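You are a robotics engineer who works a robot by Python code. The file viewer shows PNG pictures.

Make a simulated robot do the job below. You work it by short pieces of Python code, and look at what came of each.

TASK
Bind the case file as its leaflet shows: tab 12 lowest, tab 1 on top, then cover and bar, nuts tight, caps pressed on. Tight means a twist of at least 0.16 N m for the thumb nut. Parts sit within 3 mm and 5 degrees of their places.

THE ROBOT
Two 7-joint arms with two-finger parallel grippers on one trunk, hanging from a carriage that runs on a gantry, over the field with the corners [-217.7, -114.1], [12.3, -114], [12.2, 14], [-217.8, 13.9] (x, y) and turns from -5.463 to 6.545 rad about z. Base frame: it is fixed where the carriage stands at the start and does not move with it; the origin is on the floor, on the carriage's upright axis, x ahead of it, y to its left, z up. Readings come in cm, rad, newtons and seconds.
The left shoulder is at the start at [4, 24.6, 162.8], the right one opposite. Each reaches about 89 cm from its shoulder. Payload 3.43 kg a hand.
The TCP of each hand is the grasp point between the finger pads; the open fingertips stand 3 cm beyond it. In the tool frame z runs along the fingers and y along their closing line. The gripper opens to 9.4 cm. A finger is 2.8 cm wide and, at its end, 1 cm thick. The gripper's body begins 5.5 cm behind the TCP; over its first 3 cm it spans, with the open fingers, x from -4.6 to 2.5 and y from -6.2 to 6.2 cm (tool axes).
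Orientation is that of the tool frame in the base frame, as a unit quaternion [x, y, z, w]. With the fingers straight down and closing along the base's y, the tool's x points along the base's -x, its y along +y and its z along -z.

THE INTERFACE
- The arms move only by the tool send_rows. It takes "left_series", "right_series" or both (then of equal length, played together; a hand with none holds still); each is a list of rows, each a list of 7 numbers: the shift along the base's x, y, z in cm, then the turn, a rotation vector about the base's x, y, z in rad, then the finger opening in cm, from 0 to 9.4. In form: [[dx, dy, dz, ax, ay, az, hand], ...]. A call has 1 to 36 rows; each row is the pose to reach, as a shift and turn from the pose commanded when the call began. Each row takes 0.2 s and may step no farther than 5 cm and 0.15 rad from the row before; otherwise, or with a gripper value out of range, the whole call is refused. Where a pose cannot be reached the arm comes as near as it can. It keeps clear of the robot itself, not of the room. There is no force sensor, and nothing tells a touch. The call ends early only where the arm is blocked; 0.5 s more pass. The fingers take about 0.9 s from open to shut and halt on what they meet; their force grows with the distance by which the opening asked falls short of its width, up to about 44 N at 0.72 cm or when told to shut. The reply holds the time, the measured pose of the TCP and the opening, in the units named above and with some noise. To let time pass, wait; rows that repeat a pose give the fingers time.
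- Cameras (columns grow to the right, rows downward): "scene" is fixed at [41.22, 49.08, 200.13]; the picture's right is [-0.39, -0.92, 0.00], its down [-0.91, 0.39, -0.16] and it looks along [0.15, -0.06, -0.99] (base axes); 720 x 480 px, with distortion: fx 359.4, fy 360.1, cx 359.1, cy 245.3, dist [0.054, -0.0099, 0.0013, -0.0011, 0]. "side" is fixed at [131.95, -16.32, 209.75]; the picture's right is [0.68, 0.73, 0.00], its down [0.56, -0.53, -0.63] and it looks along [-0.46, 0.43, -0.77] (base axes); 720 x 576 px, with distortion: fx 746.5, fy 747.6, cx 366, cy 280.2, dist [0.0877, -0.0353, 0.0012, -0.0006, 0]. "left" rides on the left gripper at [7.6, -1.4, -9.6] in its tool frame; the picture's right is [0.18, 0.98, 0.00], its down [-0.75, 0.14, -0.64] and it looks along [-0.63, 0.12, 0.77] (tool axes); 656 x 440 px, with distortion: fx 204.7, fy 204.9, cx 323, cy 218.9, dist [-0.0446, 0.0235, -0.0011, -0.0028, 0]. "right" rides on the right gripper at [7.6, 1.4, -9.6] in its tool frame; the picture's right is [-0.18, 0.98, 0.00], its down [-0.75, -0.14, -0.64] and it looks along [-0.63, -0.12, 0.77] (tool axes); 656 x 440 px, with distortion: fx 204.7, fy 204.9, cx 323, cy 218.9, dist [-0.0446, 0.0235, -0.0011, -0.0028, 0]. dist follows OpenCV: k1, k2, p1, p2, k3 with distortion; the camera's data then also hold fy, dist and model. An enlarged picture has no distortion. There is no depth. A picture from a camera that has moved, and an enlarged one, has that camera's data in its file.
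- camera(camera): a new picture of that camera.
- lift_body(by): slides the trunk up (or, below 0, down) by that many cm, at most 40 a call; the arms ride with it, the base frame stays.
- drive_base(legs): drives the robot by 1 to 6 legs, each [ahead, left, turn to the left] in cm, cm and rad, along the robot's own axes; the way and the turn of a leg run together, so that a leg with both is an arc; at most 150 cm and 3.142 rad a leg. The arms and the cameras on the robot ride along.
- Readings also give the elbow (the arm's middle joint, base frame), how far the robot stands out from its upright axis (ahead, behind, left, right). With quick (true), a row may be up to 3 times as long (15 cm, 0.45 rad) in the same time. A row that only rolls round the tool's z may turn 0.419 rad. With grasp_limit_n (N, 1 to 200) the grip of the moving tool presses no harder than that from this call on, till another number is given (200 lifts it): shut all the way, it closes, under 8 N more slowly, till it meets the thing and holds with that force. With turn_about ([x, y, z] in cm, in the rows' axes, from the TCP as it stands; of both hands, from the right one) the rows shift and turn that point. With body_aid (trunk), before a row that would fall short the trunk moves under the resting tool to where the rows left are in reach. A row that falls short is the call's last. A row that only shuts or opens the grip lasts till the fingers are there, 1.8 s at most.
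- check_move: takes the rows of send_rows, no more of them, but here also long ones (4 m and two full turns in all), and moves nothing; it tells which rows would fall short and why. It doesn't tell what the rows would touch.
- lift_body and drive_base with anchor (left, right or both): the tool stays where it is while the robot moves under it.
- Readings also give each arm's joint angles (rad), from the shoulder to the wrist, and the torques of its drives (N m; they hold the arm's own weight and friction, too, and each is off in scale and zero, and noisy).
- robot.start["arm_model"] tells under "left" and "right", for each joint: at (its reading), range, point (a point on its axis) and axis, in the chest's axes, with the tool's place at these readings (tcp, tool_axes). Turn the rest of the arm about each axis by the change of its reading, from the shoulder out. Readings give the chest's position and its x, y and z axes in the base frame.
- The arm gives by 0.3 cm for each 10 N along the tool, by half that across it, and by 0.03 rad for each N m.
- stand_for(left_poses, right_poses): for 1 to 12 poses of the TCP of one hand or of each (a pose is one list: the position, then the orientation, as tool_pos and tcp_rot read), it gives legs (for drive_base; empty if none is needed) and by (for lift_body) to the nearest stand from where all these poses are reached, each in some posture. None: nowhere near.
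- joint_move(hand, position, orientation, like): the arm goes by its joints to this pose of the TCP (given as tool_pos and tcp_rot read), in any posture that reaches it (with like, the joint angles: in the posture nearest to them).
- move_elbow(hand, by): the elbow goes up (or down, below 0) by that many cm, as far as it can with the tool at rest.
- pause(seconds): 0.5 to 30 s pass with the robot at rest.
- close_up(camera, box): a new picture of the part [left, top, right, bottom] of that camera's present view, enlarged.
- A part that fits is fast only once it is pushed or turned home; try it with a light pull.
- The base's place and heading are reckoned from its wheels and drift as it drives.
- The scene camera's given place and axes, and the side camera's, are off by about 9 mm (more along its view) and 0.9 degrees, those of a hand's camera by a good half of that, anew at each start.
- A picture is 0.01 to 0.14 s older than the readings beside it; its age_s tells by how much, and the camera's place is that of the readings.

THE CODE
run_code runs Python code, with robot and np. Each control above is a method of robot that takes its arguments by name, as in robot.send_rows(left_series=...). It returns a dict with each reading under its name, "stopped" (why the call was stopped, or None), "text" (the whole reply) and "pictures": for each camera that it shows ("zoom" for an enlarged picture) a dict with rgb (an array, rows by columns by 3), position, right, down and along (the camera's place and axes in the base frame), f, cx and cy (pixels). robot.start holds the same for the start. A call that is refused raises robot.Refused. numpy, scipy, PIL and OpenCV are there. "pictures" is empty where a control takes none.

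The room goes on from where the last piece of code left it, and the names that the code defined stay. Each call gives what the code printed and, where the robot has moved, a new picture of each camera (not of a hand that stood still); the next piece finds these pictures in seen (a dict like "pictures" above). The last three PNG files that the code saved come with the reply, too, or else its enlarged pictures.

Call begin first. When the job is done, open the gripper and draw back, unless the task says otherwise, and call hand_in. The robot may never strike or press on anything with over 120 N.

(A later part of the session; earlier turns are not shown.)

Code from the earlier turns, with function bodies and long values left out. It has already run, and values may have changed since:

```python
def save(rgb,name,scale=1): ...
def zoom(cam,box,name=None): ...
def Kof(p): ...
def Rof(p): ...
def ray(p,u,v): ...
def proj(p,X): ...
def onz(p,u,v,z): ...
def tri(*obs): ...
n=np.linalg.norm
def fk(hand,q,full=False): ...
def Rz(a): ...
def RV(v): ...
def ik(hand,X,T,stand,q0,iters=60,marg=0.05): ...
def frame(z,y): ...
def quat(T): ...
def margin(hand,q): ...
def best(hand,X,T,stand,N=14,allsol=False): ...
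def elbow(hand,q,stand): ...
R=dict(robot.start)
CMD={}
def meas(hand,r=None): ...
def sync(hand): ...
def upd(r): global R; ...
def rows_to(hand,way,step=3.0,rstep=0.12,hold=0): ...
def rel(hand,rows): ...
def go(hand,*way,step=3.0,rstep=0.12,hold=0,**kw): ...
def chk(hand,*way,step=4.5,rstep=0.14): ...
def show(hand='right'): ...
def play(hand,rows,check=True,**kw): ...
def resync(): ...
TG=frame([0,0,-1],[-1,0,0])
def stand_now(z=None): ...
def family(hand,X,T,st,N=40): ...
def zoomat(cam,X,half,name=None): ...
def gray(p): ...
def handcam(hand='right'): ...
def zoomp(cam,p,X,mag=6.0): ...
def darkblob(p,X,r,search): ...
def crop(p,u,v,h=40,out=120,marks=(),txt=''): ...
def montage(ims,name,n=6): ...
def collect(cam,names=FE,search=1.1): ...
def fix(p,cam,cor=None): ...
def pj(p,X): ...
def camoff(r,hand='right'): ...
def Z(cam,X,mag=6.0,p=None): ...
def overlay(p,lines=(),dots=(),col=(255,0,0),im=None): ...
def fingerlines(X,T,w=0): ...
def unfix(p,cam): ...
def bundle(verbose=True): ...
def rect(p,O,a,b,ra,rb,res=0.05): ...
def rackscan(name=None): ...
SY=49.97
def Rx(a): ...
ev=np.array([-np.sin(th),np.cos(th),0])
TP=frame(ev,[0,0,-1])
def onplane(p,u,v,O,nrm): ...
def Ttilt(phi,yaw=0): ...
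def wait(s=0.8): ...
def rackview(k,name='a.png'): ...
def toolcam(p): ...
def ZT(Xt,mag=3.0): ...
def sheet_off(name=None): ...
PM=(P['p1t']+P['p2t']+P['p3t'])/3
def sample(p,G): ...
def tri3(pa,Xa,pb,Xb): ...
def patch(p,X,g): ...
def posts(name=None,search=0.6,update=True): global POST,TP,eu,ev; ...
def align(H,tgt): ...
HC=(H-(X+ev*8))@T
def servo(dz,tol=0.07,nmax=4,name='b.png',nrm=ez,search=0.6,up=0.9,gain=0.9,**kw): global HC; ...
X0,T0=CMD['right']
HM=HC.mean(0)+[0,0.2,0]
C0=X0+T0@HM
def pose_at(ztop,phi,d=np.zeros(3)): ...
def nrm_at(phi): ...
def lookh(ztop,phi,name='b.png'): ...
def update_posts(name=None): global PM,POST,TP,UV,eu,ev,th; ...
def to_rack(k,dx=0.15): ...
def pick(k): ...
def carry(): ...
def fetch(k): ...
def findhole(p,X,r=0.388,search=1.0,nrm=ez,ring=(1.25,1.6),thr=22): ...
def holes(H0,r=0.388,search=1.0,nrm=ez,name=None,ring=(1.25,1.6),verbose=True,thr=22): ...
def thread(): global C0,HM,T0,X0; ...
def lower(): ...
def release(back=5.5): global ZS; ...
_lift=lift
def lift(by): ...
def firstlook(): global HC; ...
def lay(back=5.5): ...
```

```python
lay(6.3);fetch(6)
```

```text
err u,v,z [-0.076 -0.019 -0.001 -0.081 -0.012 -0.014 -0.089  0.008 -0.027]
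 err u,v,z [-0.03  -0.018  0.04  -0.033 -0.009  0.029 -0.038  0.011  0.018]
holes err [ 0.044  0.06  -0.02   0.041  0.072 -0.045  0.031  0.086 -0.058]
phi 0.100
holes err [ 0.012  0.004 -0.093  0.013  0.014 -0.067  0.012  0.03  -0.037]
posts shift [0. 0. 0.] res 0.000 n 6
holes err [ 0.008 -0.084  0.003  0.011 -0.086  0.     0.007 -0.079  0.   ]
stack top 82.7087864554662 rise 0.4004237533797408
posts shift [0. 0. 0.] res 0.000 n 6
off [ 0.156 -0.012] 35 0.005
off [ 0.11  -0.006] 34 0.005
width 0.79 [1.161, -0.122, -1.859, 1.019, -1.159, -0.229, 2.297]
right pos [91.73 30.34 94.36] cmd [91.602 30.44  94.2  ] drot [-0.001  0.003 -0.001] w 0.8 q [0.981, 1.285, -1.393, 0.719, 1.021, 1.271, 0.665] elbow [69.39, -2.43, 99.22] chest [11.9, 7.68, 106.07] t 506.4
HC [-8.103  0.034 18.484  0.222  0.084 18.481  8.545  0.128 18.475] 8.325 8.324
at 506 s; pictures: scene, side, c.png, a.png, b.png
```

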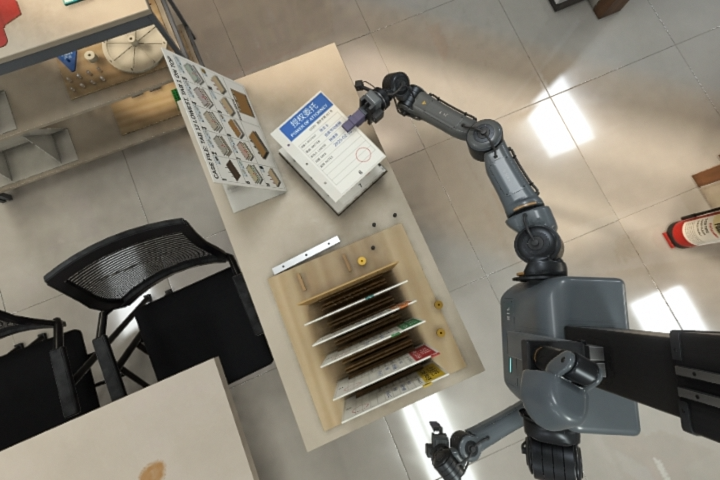

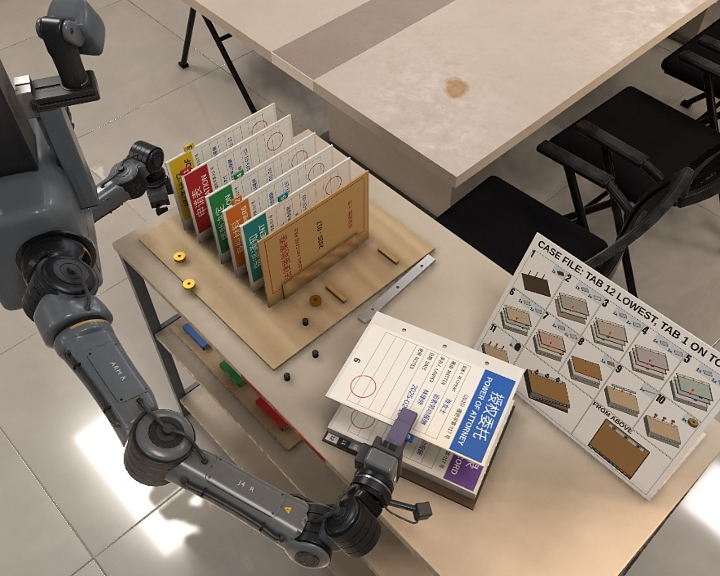

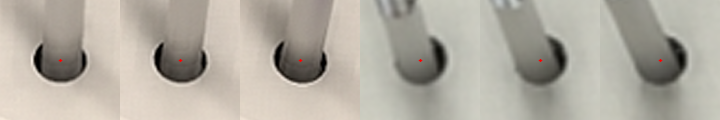

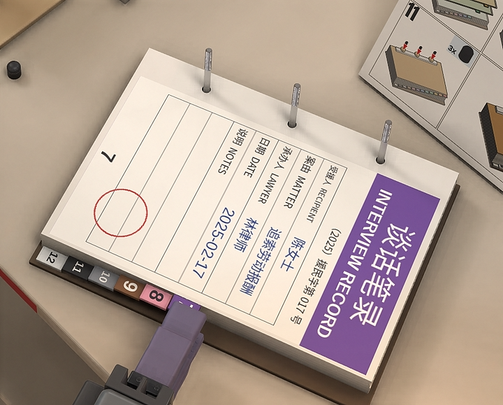

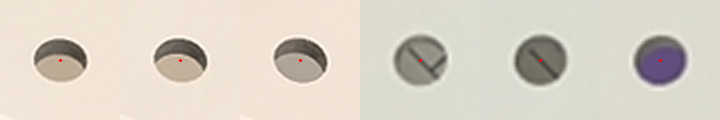

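```python
lay(6.3);fetch(5)
```

```text
err u,v,z [ 0.002 -0.006  0.008 -0.    -0.02   0.008 -0.007 -0.022  0.009]
holes err [ 0.001  0.025 -0.088 -0.003  0.016 -0.096 -0.008  0.015 -0.108]
phi 0.112
holes err [ 0.053 -0.001 -0.097  0.045 -0.009 -0.087  0.042 -0.014 -0.057]
posts shift [0. 0. 0.] res 0.000 n 6
holes err [ 0.064 -0.085  0.012  0.061 -0.086  0.007  0.05  -0.079  0.005]
stack top 83.11552380065548 rise 0.40673734518928484
posts shift [0. 0. 0.] res 0.000 n 6
off [ 0.218 -0.013] 35 0.012
off [-0.051 -0.003] 34 0.011
width 0.78 [1.197, 0.232, -1.81, 1.129, -1.119, -0.194, 2.042]
right pos [91.7  30.32 94.35] cmd [91.602 30.44  94.2  ] drot [-0.001  0.006 -0.001] w 0.79 q [0.991, 1.314, -1.407, 0.77, 0.965, 1.25, 0.611] elbow [68.97, -3.17, 100.18] chest [11.9, 7.62, 105.98] t 562.1
HC [-8.185  0.502 18.593  0.141  0.535 18.515  8.469  0.569 18.439] 8.327 8.328
at 562 s; pictures: scene, side, c.png, a.png, b.png
```

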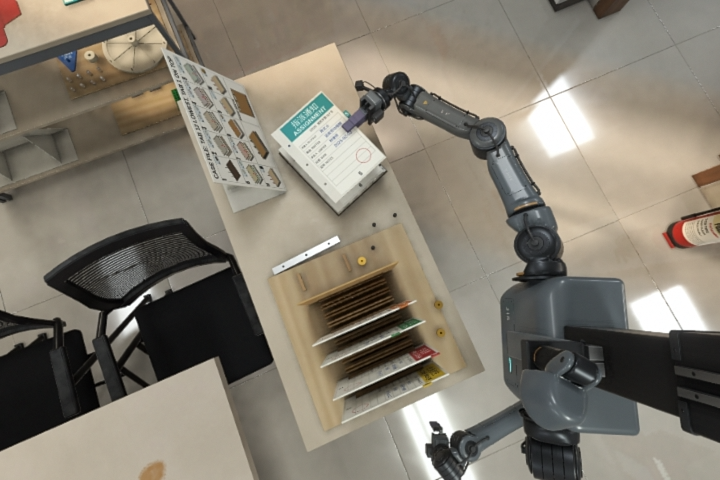

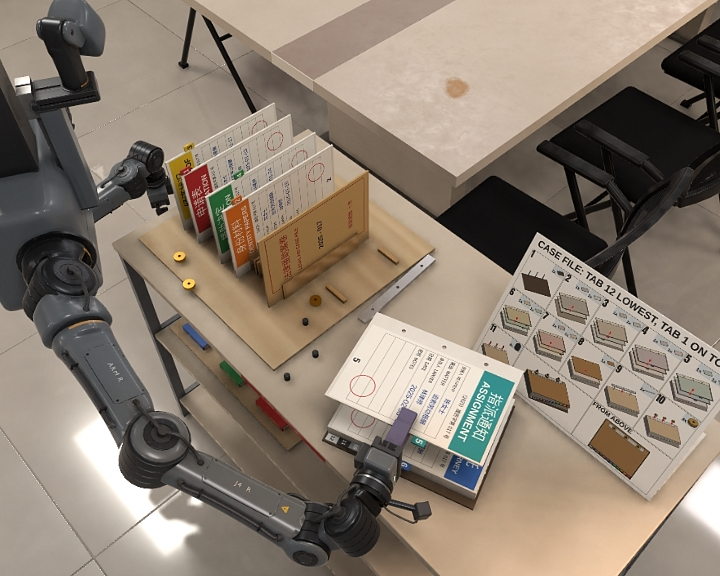

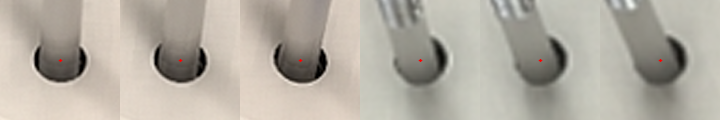

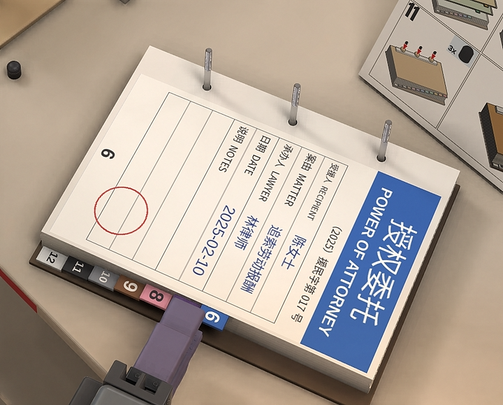

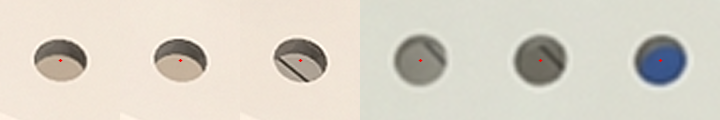

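```python
lay(5.8);fetch(4)
```

```text
err u,v,z [-0.018  0.001  0.069 -0.021 -0.001  0.071 -0.03   0.004  0.082]
holes err [-0.023  0.059  0.01  -0.024  0.062  0.001 -0.032  0.069  0.01 ]
phi 0.090
holes err [-0.033  0.023 -0.12  -0.045  0.024 -0.148 -0.049  0.031 -0.163]
posts shift [0. 0. 0.] res 0.000 n 6
holes err [-0.024 -0.09  -0.004 -0.021 -0.091 -0.006 -0.025 -0.084 -0.005]
stack top 83.51083948181181 rise 0.3953156811563332
lift short clock: 580.0
left_tool_pos: [-13.46, 43.35, 100.76]
left_tcp_rot: [-0.541, 0.841, 0.0, 0.0]
left_width: 9.41
left_joint angles: [-0.48, -0.162, 0.44, 2.306, 0.284, -1.815, -0.738]
left_joint torques: [0.28, 3.37, 0.46, 6.54, -0.2, -0.1, 0.0]
left_elbow: [-10.6, 7.89, 114.11]
right_tool_pos: [91.65, 28.75, 134.0]
right_tcp_rot: [-0.695, -0.128, 0.128, 0.696]
right_width: 1.71
right_joint angles: [0.901, 1.349, -1.295, 0.806, 0.932, 1.278, 0.578]
right_joint torques: [15.62, 9.6, 7.33, -1.01, 0.93, -1.0, 0.01]
right_elbow: [68.82, -4.58, 139.79]
trunk travel left (down, up): [-61.1, 17.0]
robot x, y, heading: [11.67, 7.73, 1.142]
stands out: [55.5, 16.6, 44.2, 83.7]
chest position: [11.88, 7.5, 145.48]
chest axes: [[0.4152, 0.9097, 0.0], [-0.9097, 0.4152, 0.0], [0.0, 0.0, 1.0]]
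Traceback (most recent call last):
  File "code41", line 31, in fetch
    to_rack(k);update_posts();pick(k);carry();firstlook()
    ~~~~~~~^^^
  File "code41", line 4, in to_rack
    lift(162.7-R['chest position'][2])
    ~~~~^^^^^^^^^^^^^^^^^^^^^^^^^^^^^^
  File "code44", line 3, in lift
    _lift(by)
    ~~~~~^^^^
  File "code9", line 15, in lift
    if abs(R['chest position'][2]-z0-b)>0.5: print('lift short',r['text']); resync(); raise RuntimeError('lift')
                                                                                      ^^^^^^^^^^^^^^^^^^^^^^^^^^
RuntimeError: lift
at 580 s; pictures: scene, right, left, side, b.png, c.png, a.png
```

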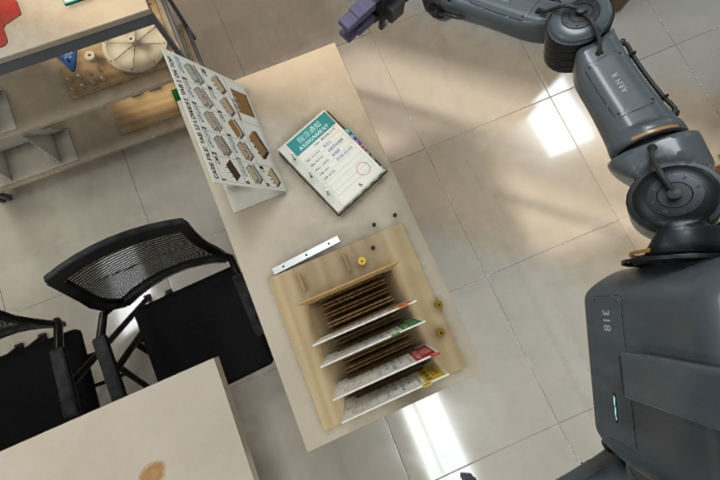

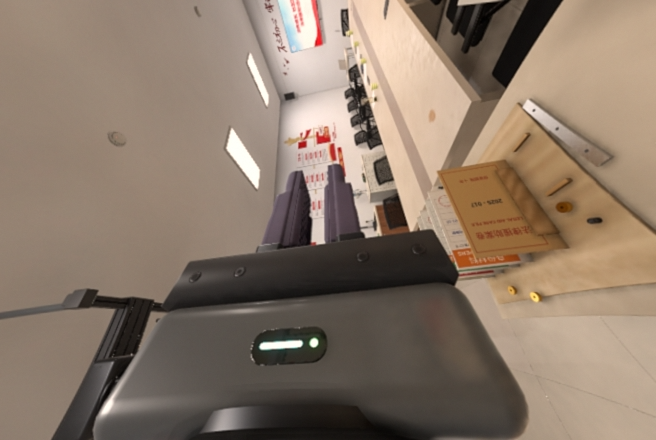

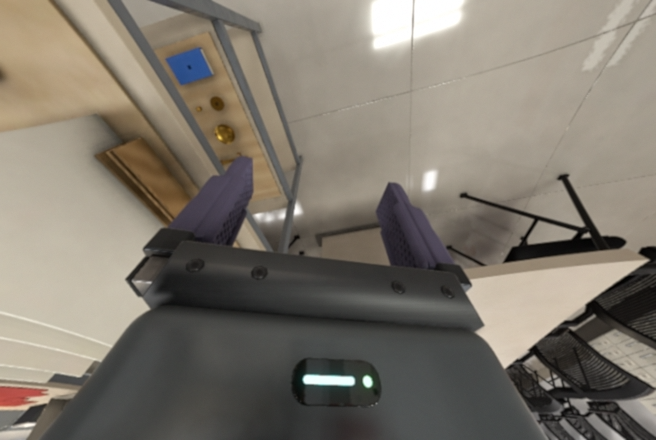

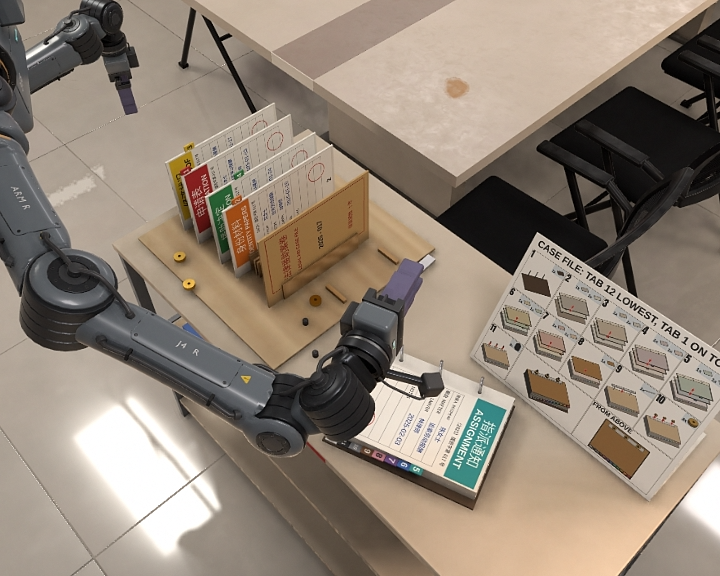

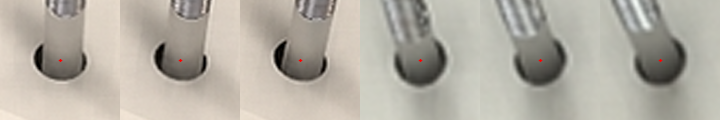

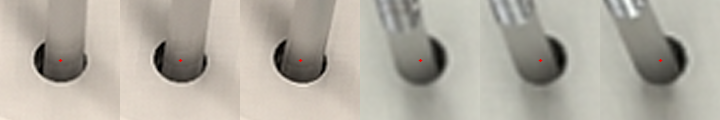

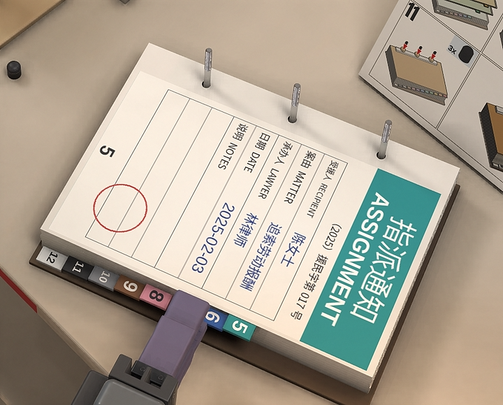

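```python
def trunkz(): return 162.8-R['trunk travel left (down, up)'][1]
def _lift(by):
    while abs(by)>1e-6:
        b=float(np.clip(by,-40,40)); z0=trunkz(); r=upd(robot.lift_body(by=b)); by-=b
        d=trunkz()-z0
        if abs(d-b)>0.8: print('lift short',r['text']); resync(); raise RuntimeError('lift')
        for h in CMD: CMD[h]=(CMD[h][0]+[0,0,b if abs(d-b)<0.15 else d],CMD[h][1])
CMD['right']=(np.array([91.6,29,134.0]),TP)
fetch(4)
```

```text
posts shift [0. 0. 0.] res 0.000 n 6
off [ 0.133 -0.004] 35 0.004
off [-0.008 -0.004] 34 0.004
width 0.78 [1.154, 0.023, -1.806, 1.096, -1.161, -0.265, 2.211]
right pos [91.68 30.12 94.06] cmd [91.602 30.44  94.   ] drot [-0.002  0.003 -0.001] w 0.78 q [0.988, 1.299, -1.41, 0.742, 1.018, 1.255, 0.654] elbow [69.29, -2.65, 99.67] chest [11.91, 7.62, 105.73] t 620.1
HC [-8.317  0.418 18.42   0.006  0.423 18.362  8.33   0.438 18.309] 8.324 8.324
at 620 s; pictures: scene, right, left, side, b.png
```

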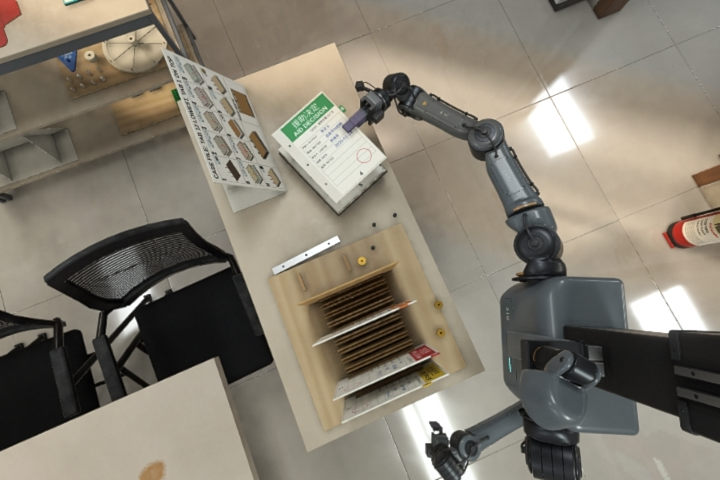

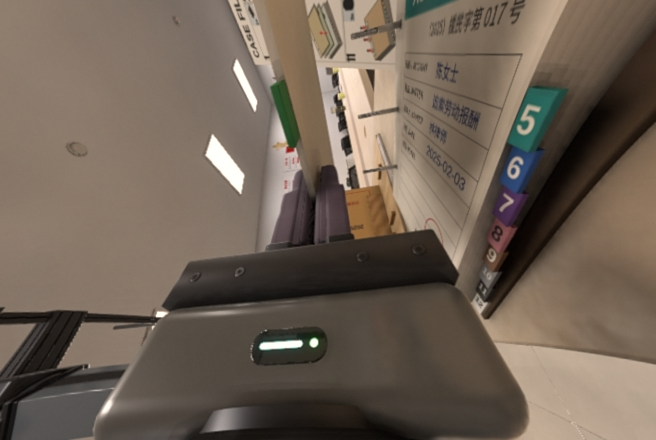

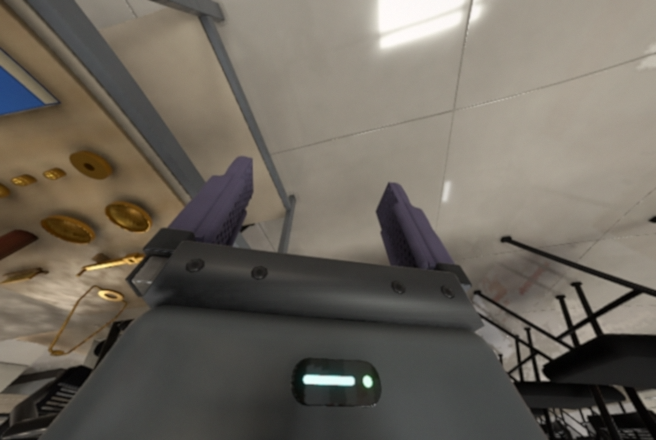

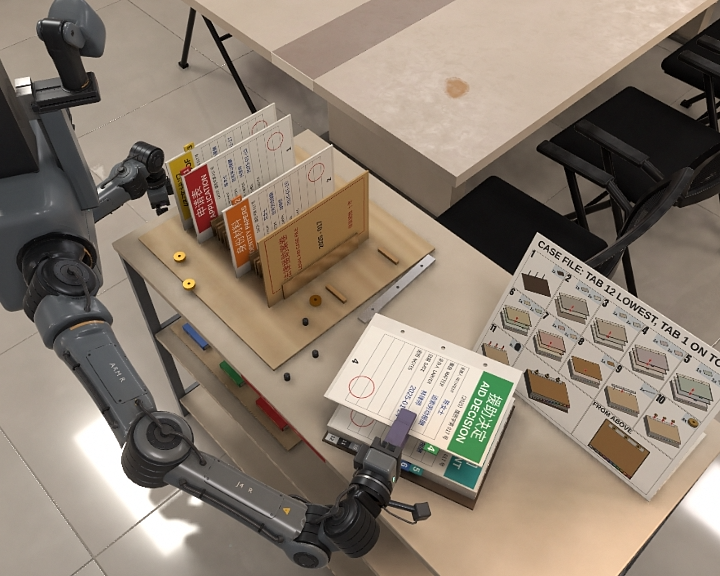

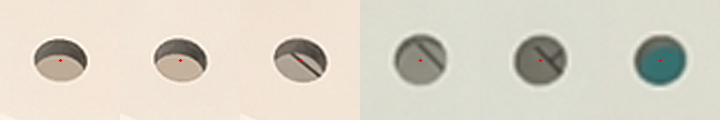

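```python
lay(5.8);fetch(3)
```

```text
err u,v,z [-0.016  0.036 -0.107 -0.021  0.06  -0.133 -0.027  0.093 -0.156]
 err u,v,z [-0.115 -0.031 -0.025 -0.116 -0.007 -0.047 -0.123  0.027 -0.068]
 err u,v,z [ 0.11   0.02   0.014  0.107 -0.026  0.04   0.1   -0.063  0.066]
 err u,v,z [-0.086 -0.016  0.103 -0.088  0.005  0.07  -0.095  0.038  0.038]
 err u,v,z [-0.047 -0.002 -0.057 -0.046  0.021 -0.039 -0.056  0.056 -0.02 ]
Traceback (most recent call last):
  File "code51", line 1, in <module>
    lay(5.8);fetch(3)
    ~~~^^^^^
  File "code44", line 12, in lay
    thread();lower();release(back)
    ~~~~~~^^
  File "code42", line 47, in thread
    if not servo(0.7):raise RuntimeError('servo')
                      ^^^^^^^^^^^^^^^^^^^^^^^^^^^
RuntimeError: servo
at 630 s; pictures: scene, right, side, b.png
```

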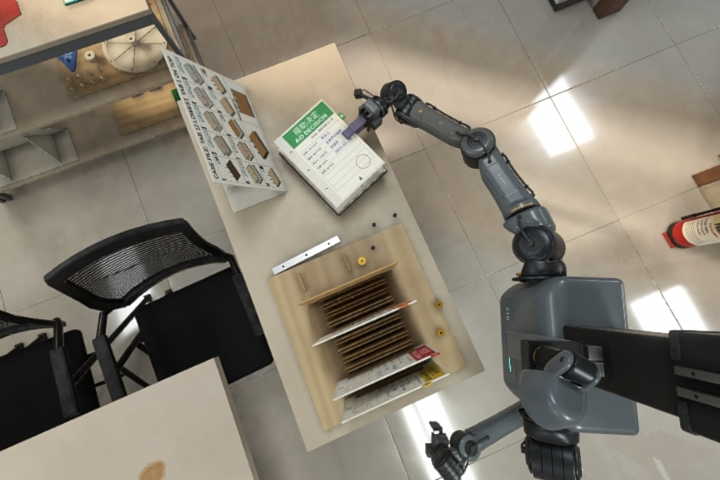

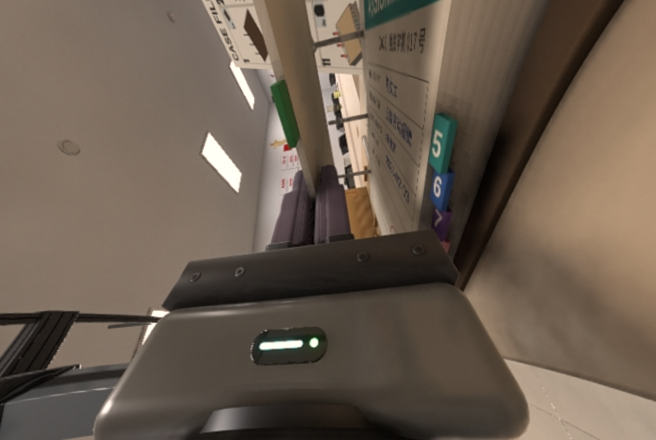

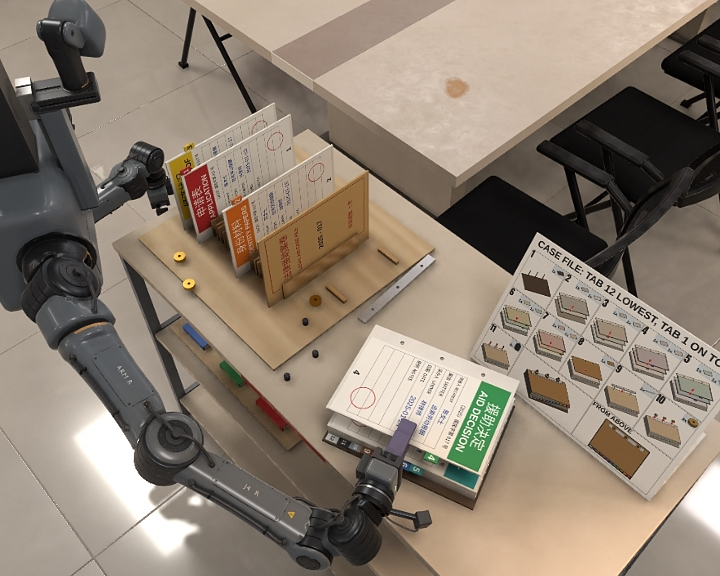

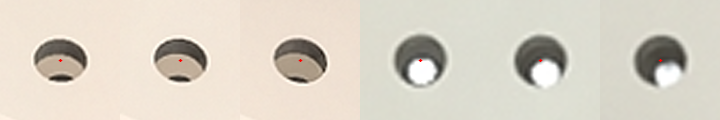

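```python
def thread():
    global X0,T0,HM,C0
    if not servo(0.7,tol=0.09,nmax=7,gain=0.65):raise RuntimeError('servo')
    X,T=CMD['right'];go('right',(X-[0,0,1.5],T),step=0.3);wait(0.5)
    X0,T0=CMD['right'];HM=HC.mean(0)+[0,0.2,0];C0=X0+T0@HM
    E=lookh(PM[2]-0.8,0.0)
    if not np.abs(E[:,2]).max()<0.3:raise RuntimeError('not threaded')
lay(5.8);fetch(3)
```

```text
err u,v,z [ 0.152  0.08  -0.035  0.149  0.029 -0.014  0.142 -0.011  0.007]
 err u,v,z [ 0.078  0.031 -0.005  0.075 -0.021  0.017  0.067 -0.06   0.034]
holes err [ 0.087 -0.005  0.127  0.077 -0.041  0.126  0.074 -0.081  0.155]
phi 0.086
holes err [ 0.063  0.002  0.133  0.062 -0.021  0.086  0.056 -0.035  0.046]
posts shift [0. 0. 0.] res 0.000 n 6
holes err [ 0.033 -0.084  0.004  0.032 -0.088  0.001  0.023 -0.079 -0.001]
stack top 83.91195558515216 rise 0.40111610334034253
posts shift [0. 0. 0.] res 0.000 n 6
off [ 0.03  -0.009] 35 0.009
off [-0.013 -0.009] 34 0.007
width 0.79 [1.087, -0.332, -1.817, 0.831, -1.197, -0.281, 2.311]
right pos [91.67 30.23 94.12] cmd [91.602 30.44  94.12 ] drot [-0.001 -0.     0.005] w 0.79 q [0.976, 1.29, -1.4, 0.728, 1.03, 1.264, 0.665] elbow [69.38, -2.45, 99.52] chest [11.93, 7.65, 106.2] t 690.5
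HC [-8.586  0.619 18.398 -0.257  0.64  18.388  8.069  0.657 18.377] 8.329 8.326
at 691 s; pictures: scene, right, side, c.png, a.png, b.png
```

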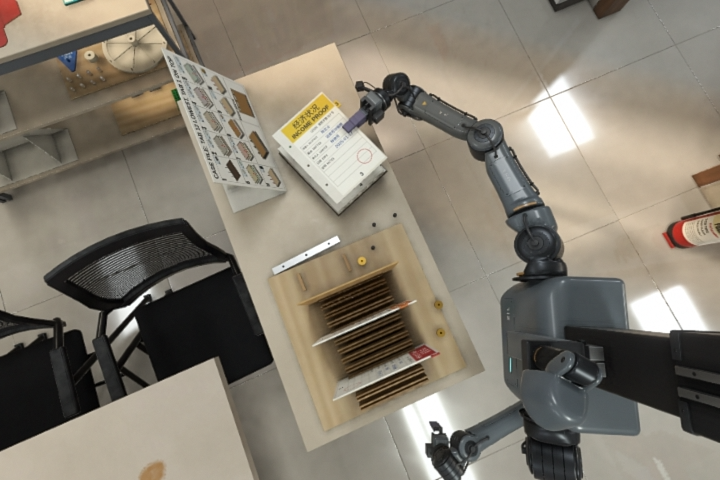

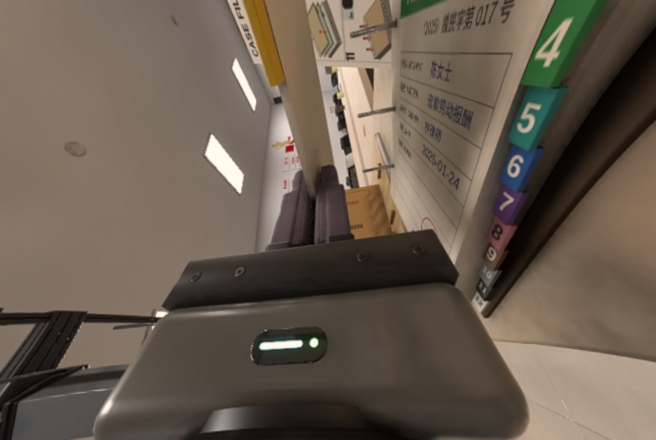

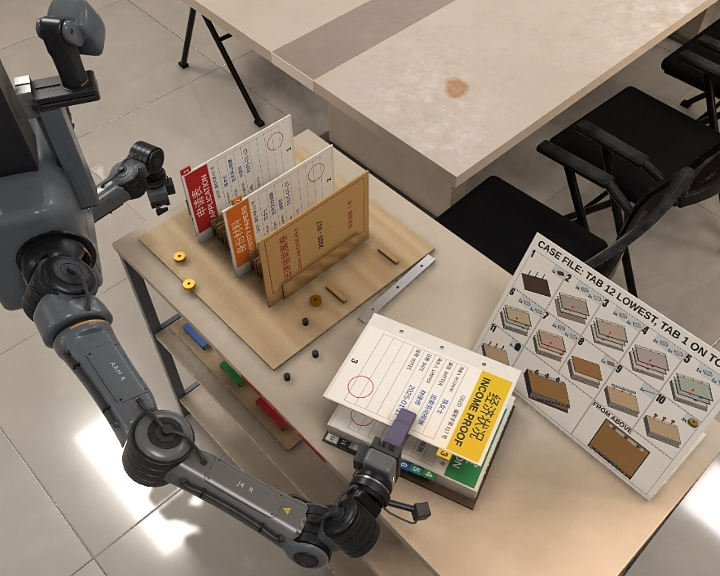

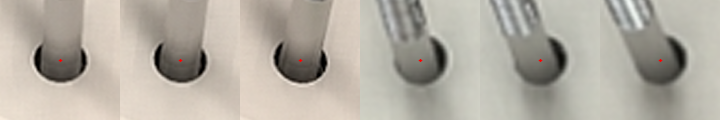

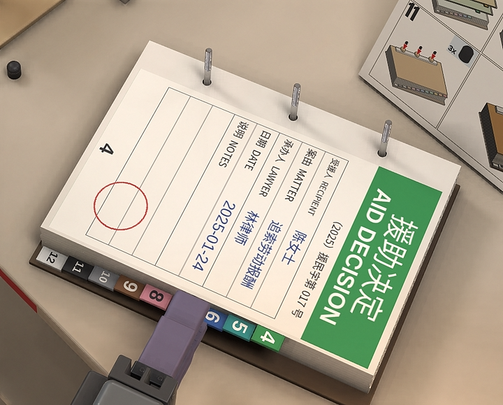

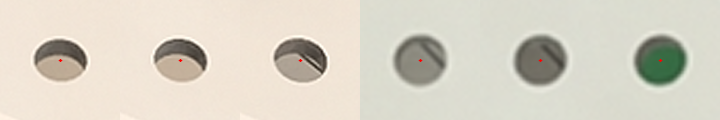

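```python
lay(5.8);fetch(2)
```

```text
err u,v,z [0.031 0.026 0.066 0.031 0.012 0.039 0.021 0.007 0.019]
holes err [ 0.03   0.005  0.043  0.036 -0.008  0.013  0.028 -0.009 -0.02 ]
phi 0.082
holes err [0.017 0.034 0.007 0.014 0.026 0.015 0.007 0.027 0.033]
posts shift [0. 0. 0.] res 0.000 n 6
holes err [ 0.019 -0.091  0.006  0.014 -0.089 -0.006  0.008 -0.084  0.   ]
stack top 84.31235138051424 rise 0.4003957953620869
posts shift [0. 0. 0.] res 0.000 n 6
off [ 0.003 -0.008] 35 0.005
off [-0.117 -0.006] 34 0.005
width 0.77 [1.201, 0.134, -1.852, 1.148, -1.117, -0.208, 2.164]
right pos [91.51 30.15 94.47] cmd [91.602 30.44  94.48 ] drot [-0.005  0.005  0.002] w 0.77 q [0.986, 1.3, -1.417, 0.745, 1.018, 1.253, 0.654] elbow [69.16, -2.74, 100.21] chest [11.87, 7.54, 106.36] t 745.1
HC [-8.615  0.478 18.437 -0.29   0.535 18.387  8.033  0.598 18.343] 8.325 8.323
at 745 s; pictures: scene, right, left, side, c.png, a.png, b.png
```

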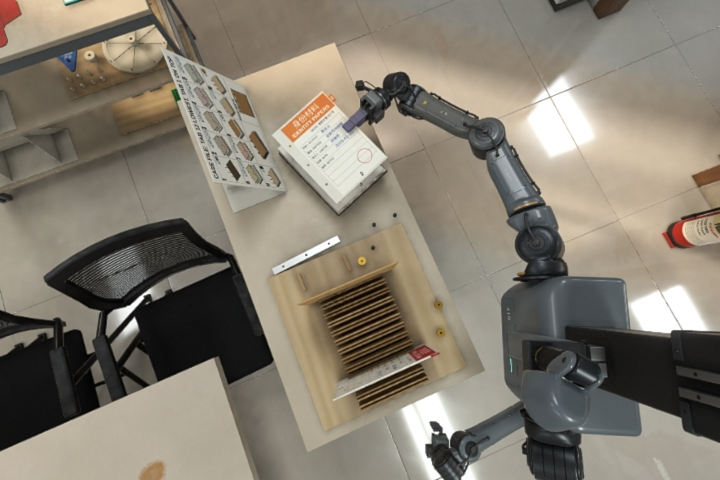

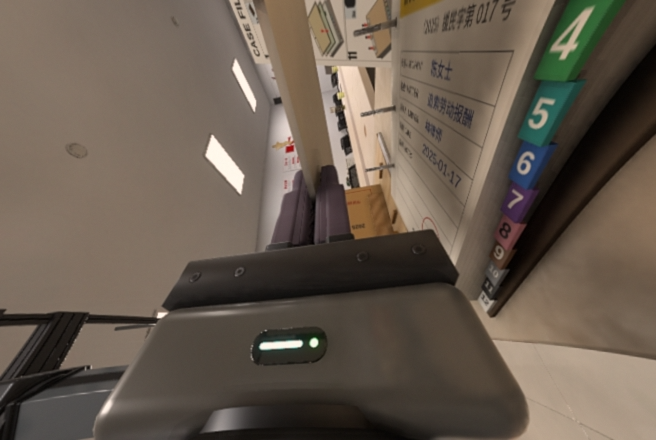

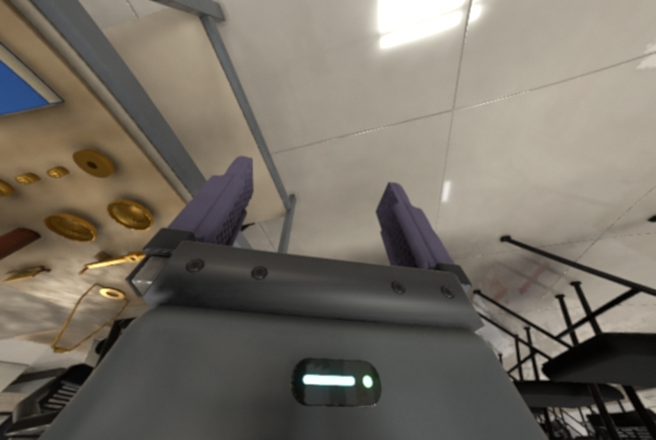

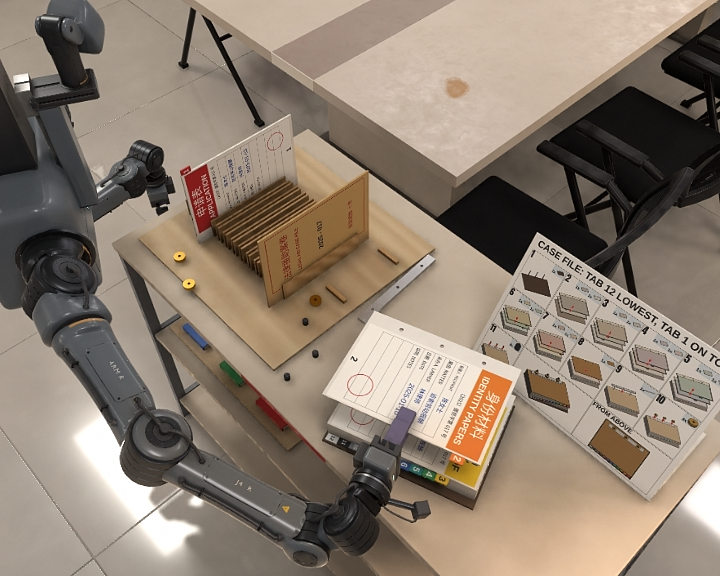

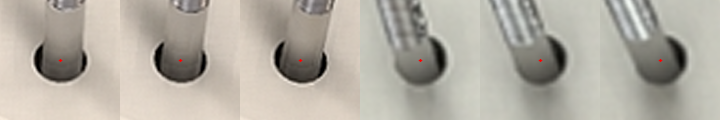

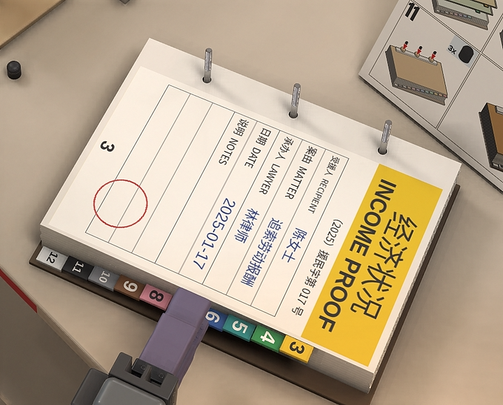

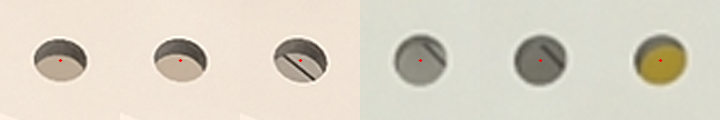

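```python
lay(5.8);fetch(1)
```

```text
err u,v,z [-0.063 -0.024 -0.041 -0.068  0.004 -0.018 -0.076  0.04   0.018]
holes err [-0.042 -0.031 -0.048 -0.048 -0.005 -0.021 -0.057  0.027  0.011]
phi 0.086
holes err [-0.071  0.008 -0.091 -0.074  0.032 -0.076 -0.076  0.057 -0.039]
posts shift [0. 0. 0.] res 0.000 n 6
holes err [-0.049 -0.089 -0.013 -0.044 -0.091 -0.012 -0.05  -0.082 -0.013]
stack top 84.69967269030975 rise 0.38732130979551016
posts shift [0. 0. 0.] res 0.000 n 6
off [-0.01  -0.013] 35 0.005
off [ 0.026 -0.013] 34 0.005
width 0.79 [1.126, -0.175, -1.824, 0.991, -1.182, -0.279, 2.314]
right pos [91.49 29.92 94.23] cmd [91.602 30.44  94.14 ] drot [-0.     0.001  0.   ] w 0.79 q [0.988, 1.302, -1.412, 0.744, 1.026, 1.257, 0.663] elbow [69.23, -2.74, 99.6] chest [11.91, 7.59, 105.8] t 803.2
HC [-8.634  0.392 18.32  -0.31   0.409 18.254  8.014  0.428 18.192] 8.324 8.324
at 803 s; pictures: scene, left, side, c.png, a.png, b.png
```

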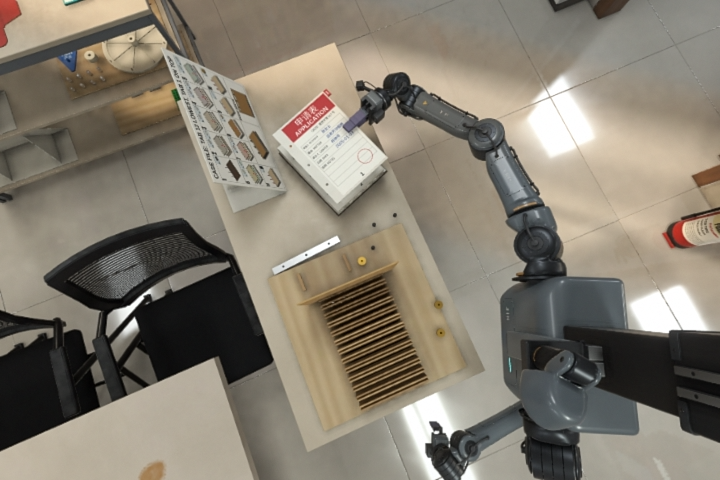

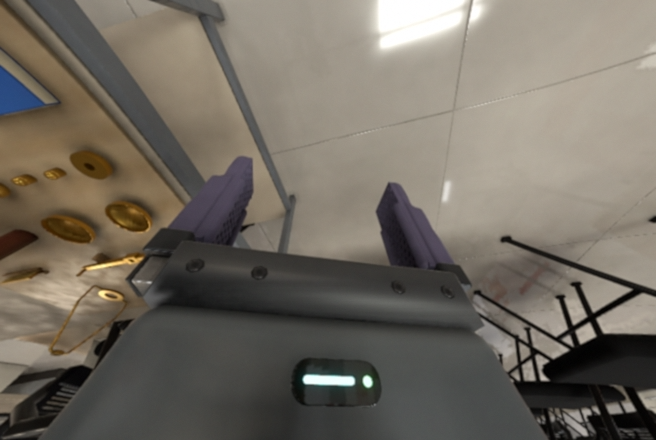

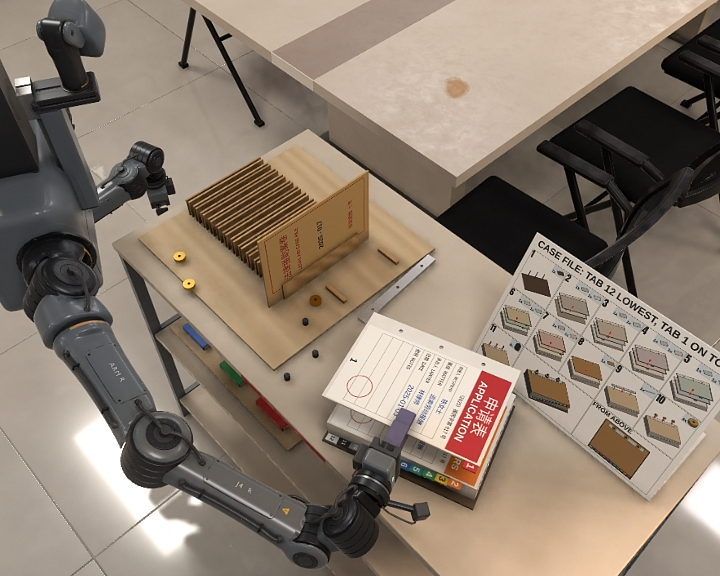

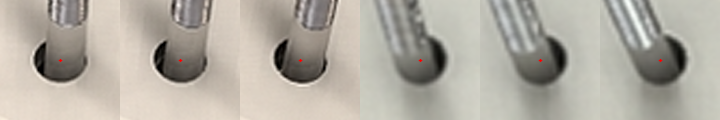

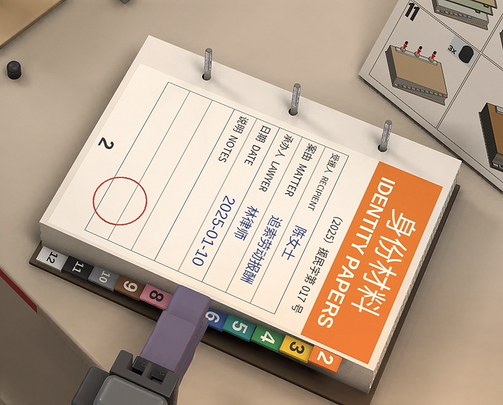

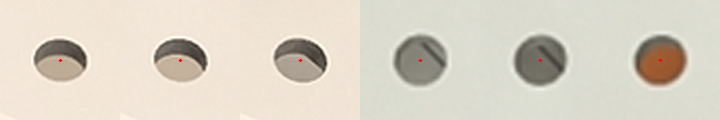

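```python
lay(5.8);to_rack(0,0.2);update_posts();print(sheet_off('b.png'));rackview(0,'c.png')
```

```text
err u,v,z [ 0.005  0.028 -0.169  0.003  0.037 -0.172 -0.003  0.053 -0.191]
 err u,v,z [-0.094  0.023 -0.078 -0.098  0.031 -0.092 -0.103  0.046 -0.092]
 err u,v,z [0.041 0.021 0.043 0.04  0.029 0.034 0.037 0.045 0.029]
holes err [-0.002 -0.059 -0.034 -0.008 -0.048 -0.058 -0.012 -0.03  -0.07 ]
phi 0.086
holes err [-0.001 -0.017 -0.051 -0.004 -0.01  -0.055 -0.01   0.002 -0.05 ]
posts shift [0. 0. 0.] res 0.000 n 6
holes err [ 0.008 -0.096  0.013  0.002 -0.09   0.001 -0.005 -0.083 -0.003]
stack top 85.10095585326638 rise 0.4012831629566307
posts shift [-0.    -0.002  0.   ] res 0.013 n 6
(array([-0.07 , -0.004]), 34, np.float64(0.006294692732645504))
at 836 s; pictures: scene, right, left, side, a.png, b.png, c.png
```

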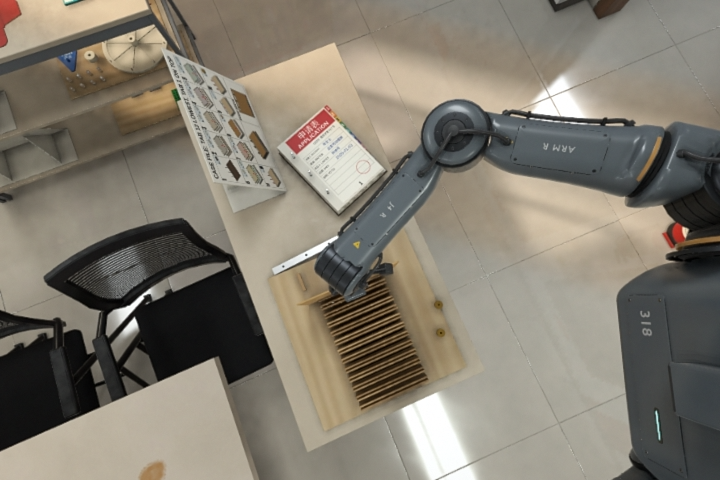

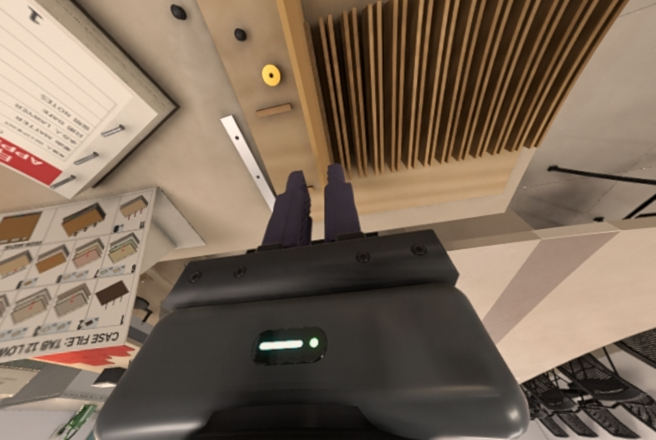

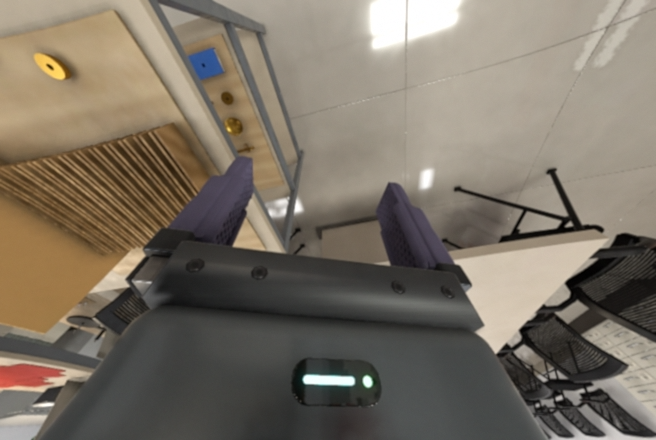

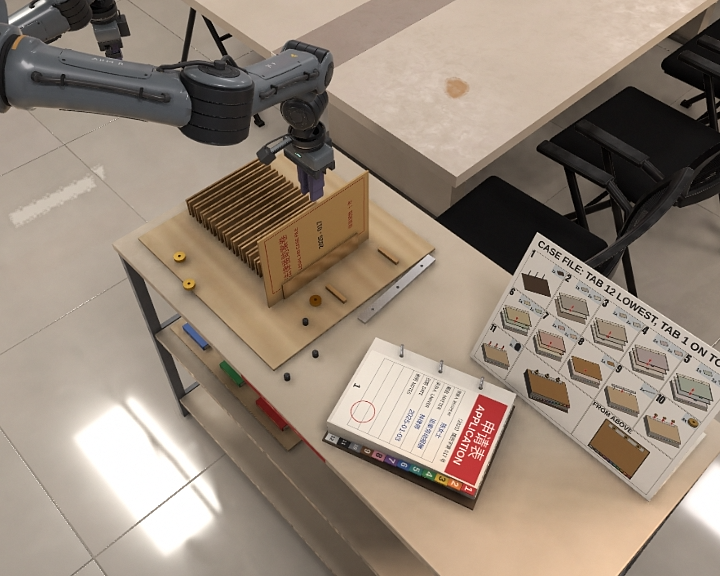

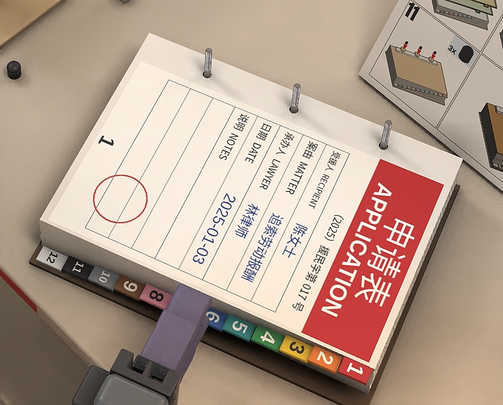

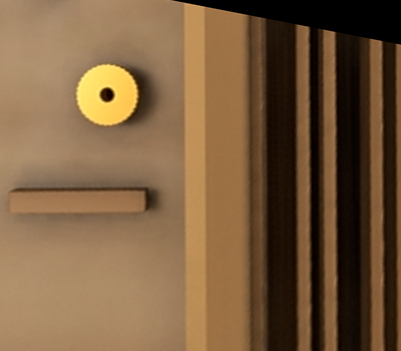

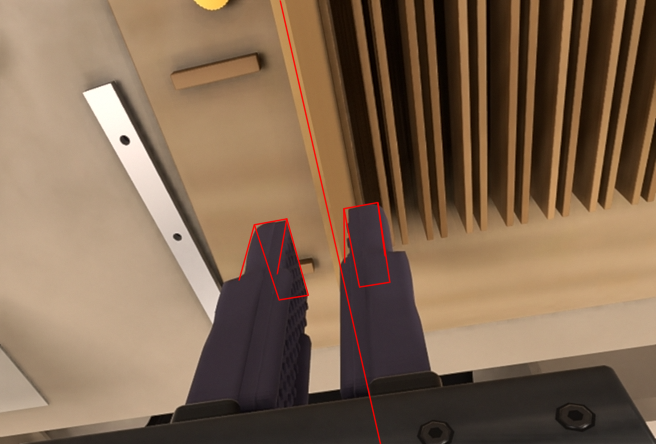

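```python
pick(0);carry();firstlook()
```

```text
off [-0.068 -0.005] 34 0.007
off [ 0.912 -0.004] 33 0.007
Traceback (most recent call last):
  File "code56", line 1, in <module>
    pick(0);carry();firstlook()
    ~~~~^^^
  File "code41", line 13, in pick
    if nn<15 or abs(c[0])>0.4:raise RuntimeError('sheet not centred')
                              ^^^^^^^^^^^^^^^^^^^^^^^^^^^^^^^^^^^^^^^
RuntimeError: sheet not centred
at 838 s; pictures: scene, right, side, 1135_zoom.png, 1139_zoom.png
```

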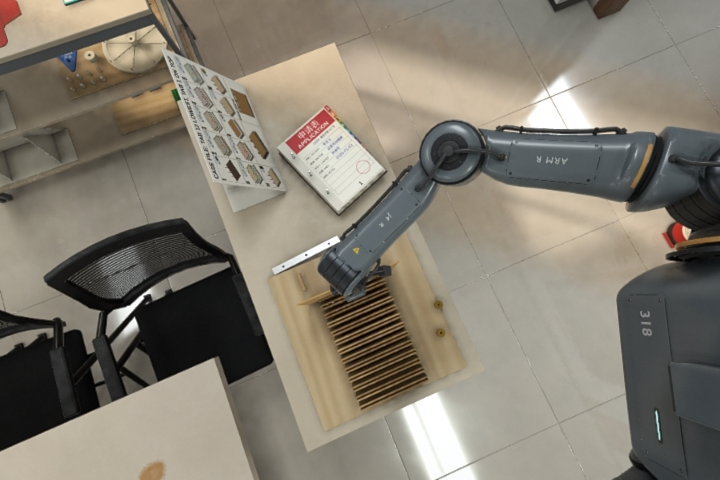

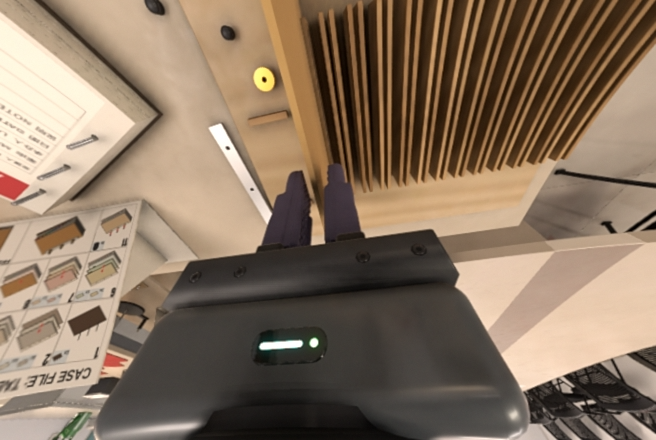

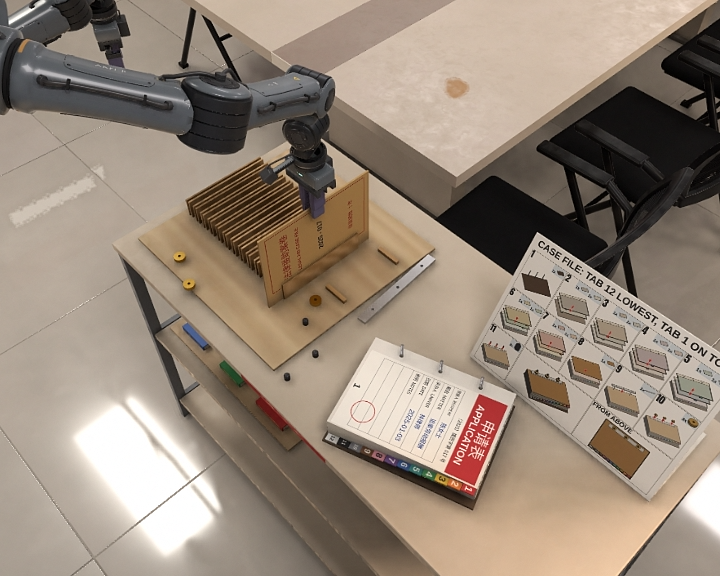

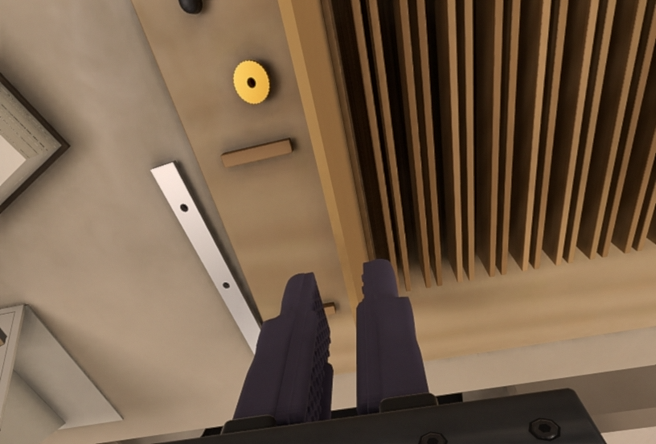

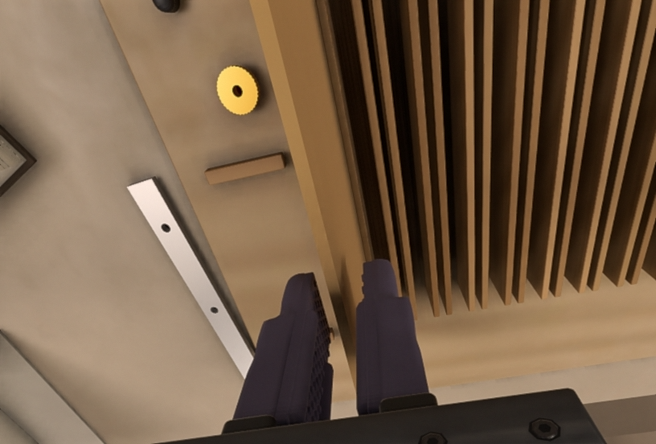

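```python
x=CMD['right'][0][0]
go('right',([x,SY,101.2],TG),step=1.0);wait(0.5)
go('right',(None,None,0.0),hold=2);print('width',R['right_width'])
assert 0.3<R['right_width']<0.95
go('right',([x,SY,109],TG),step=1.5);lift(162.7-trunkz());carry();firstlook()
```

```text
width 0.77
right pos [91.32 29.96 94.33] cmd [91.602 30.438 94.18 ] drot [-0.003  0.002  0.004] w 0.77 q [0.995, 1.325, -1.428, 0.785, 0.993, 1.239, 0.625] elbow [69.18, -3.58, 100.29] chest [11.84, 7.54, 105.96] t 861.8
HC [-9.045  0.283 18.322 -0.719  0.294 18.302  7.61   0.307 18.284] 8.326 8.328
at 862 s; pictures: scene, right, left, side, b.png
```

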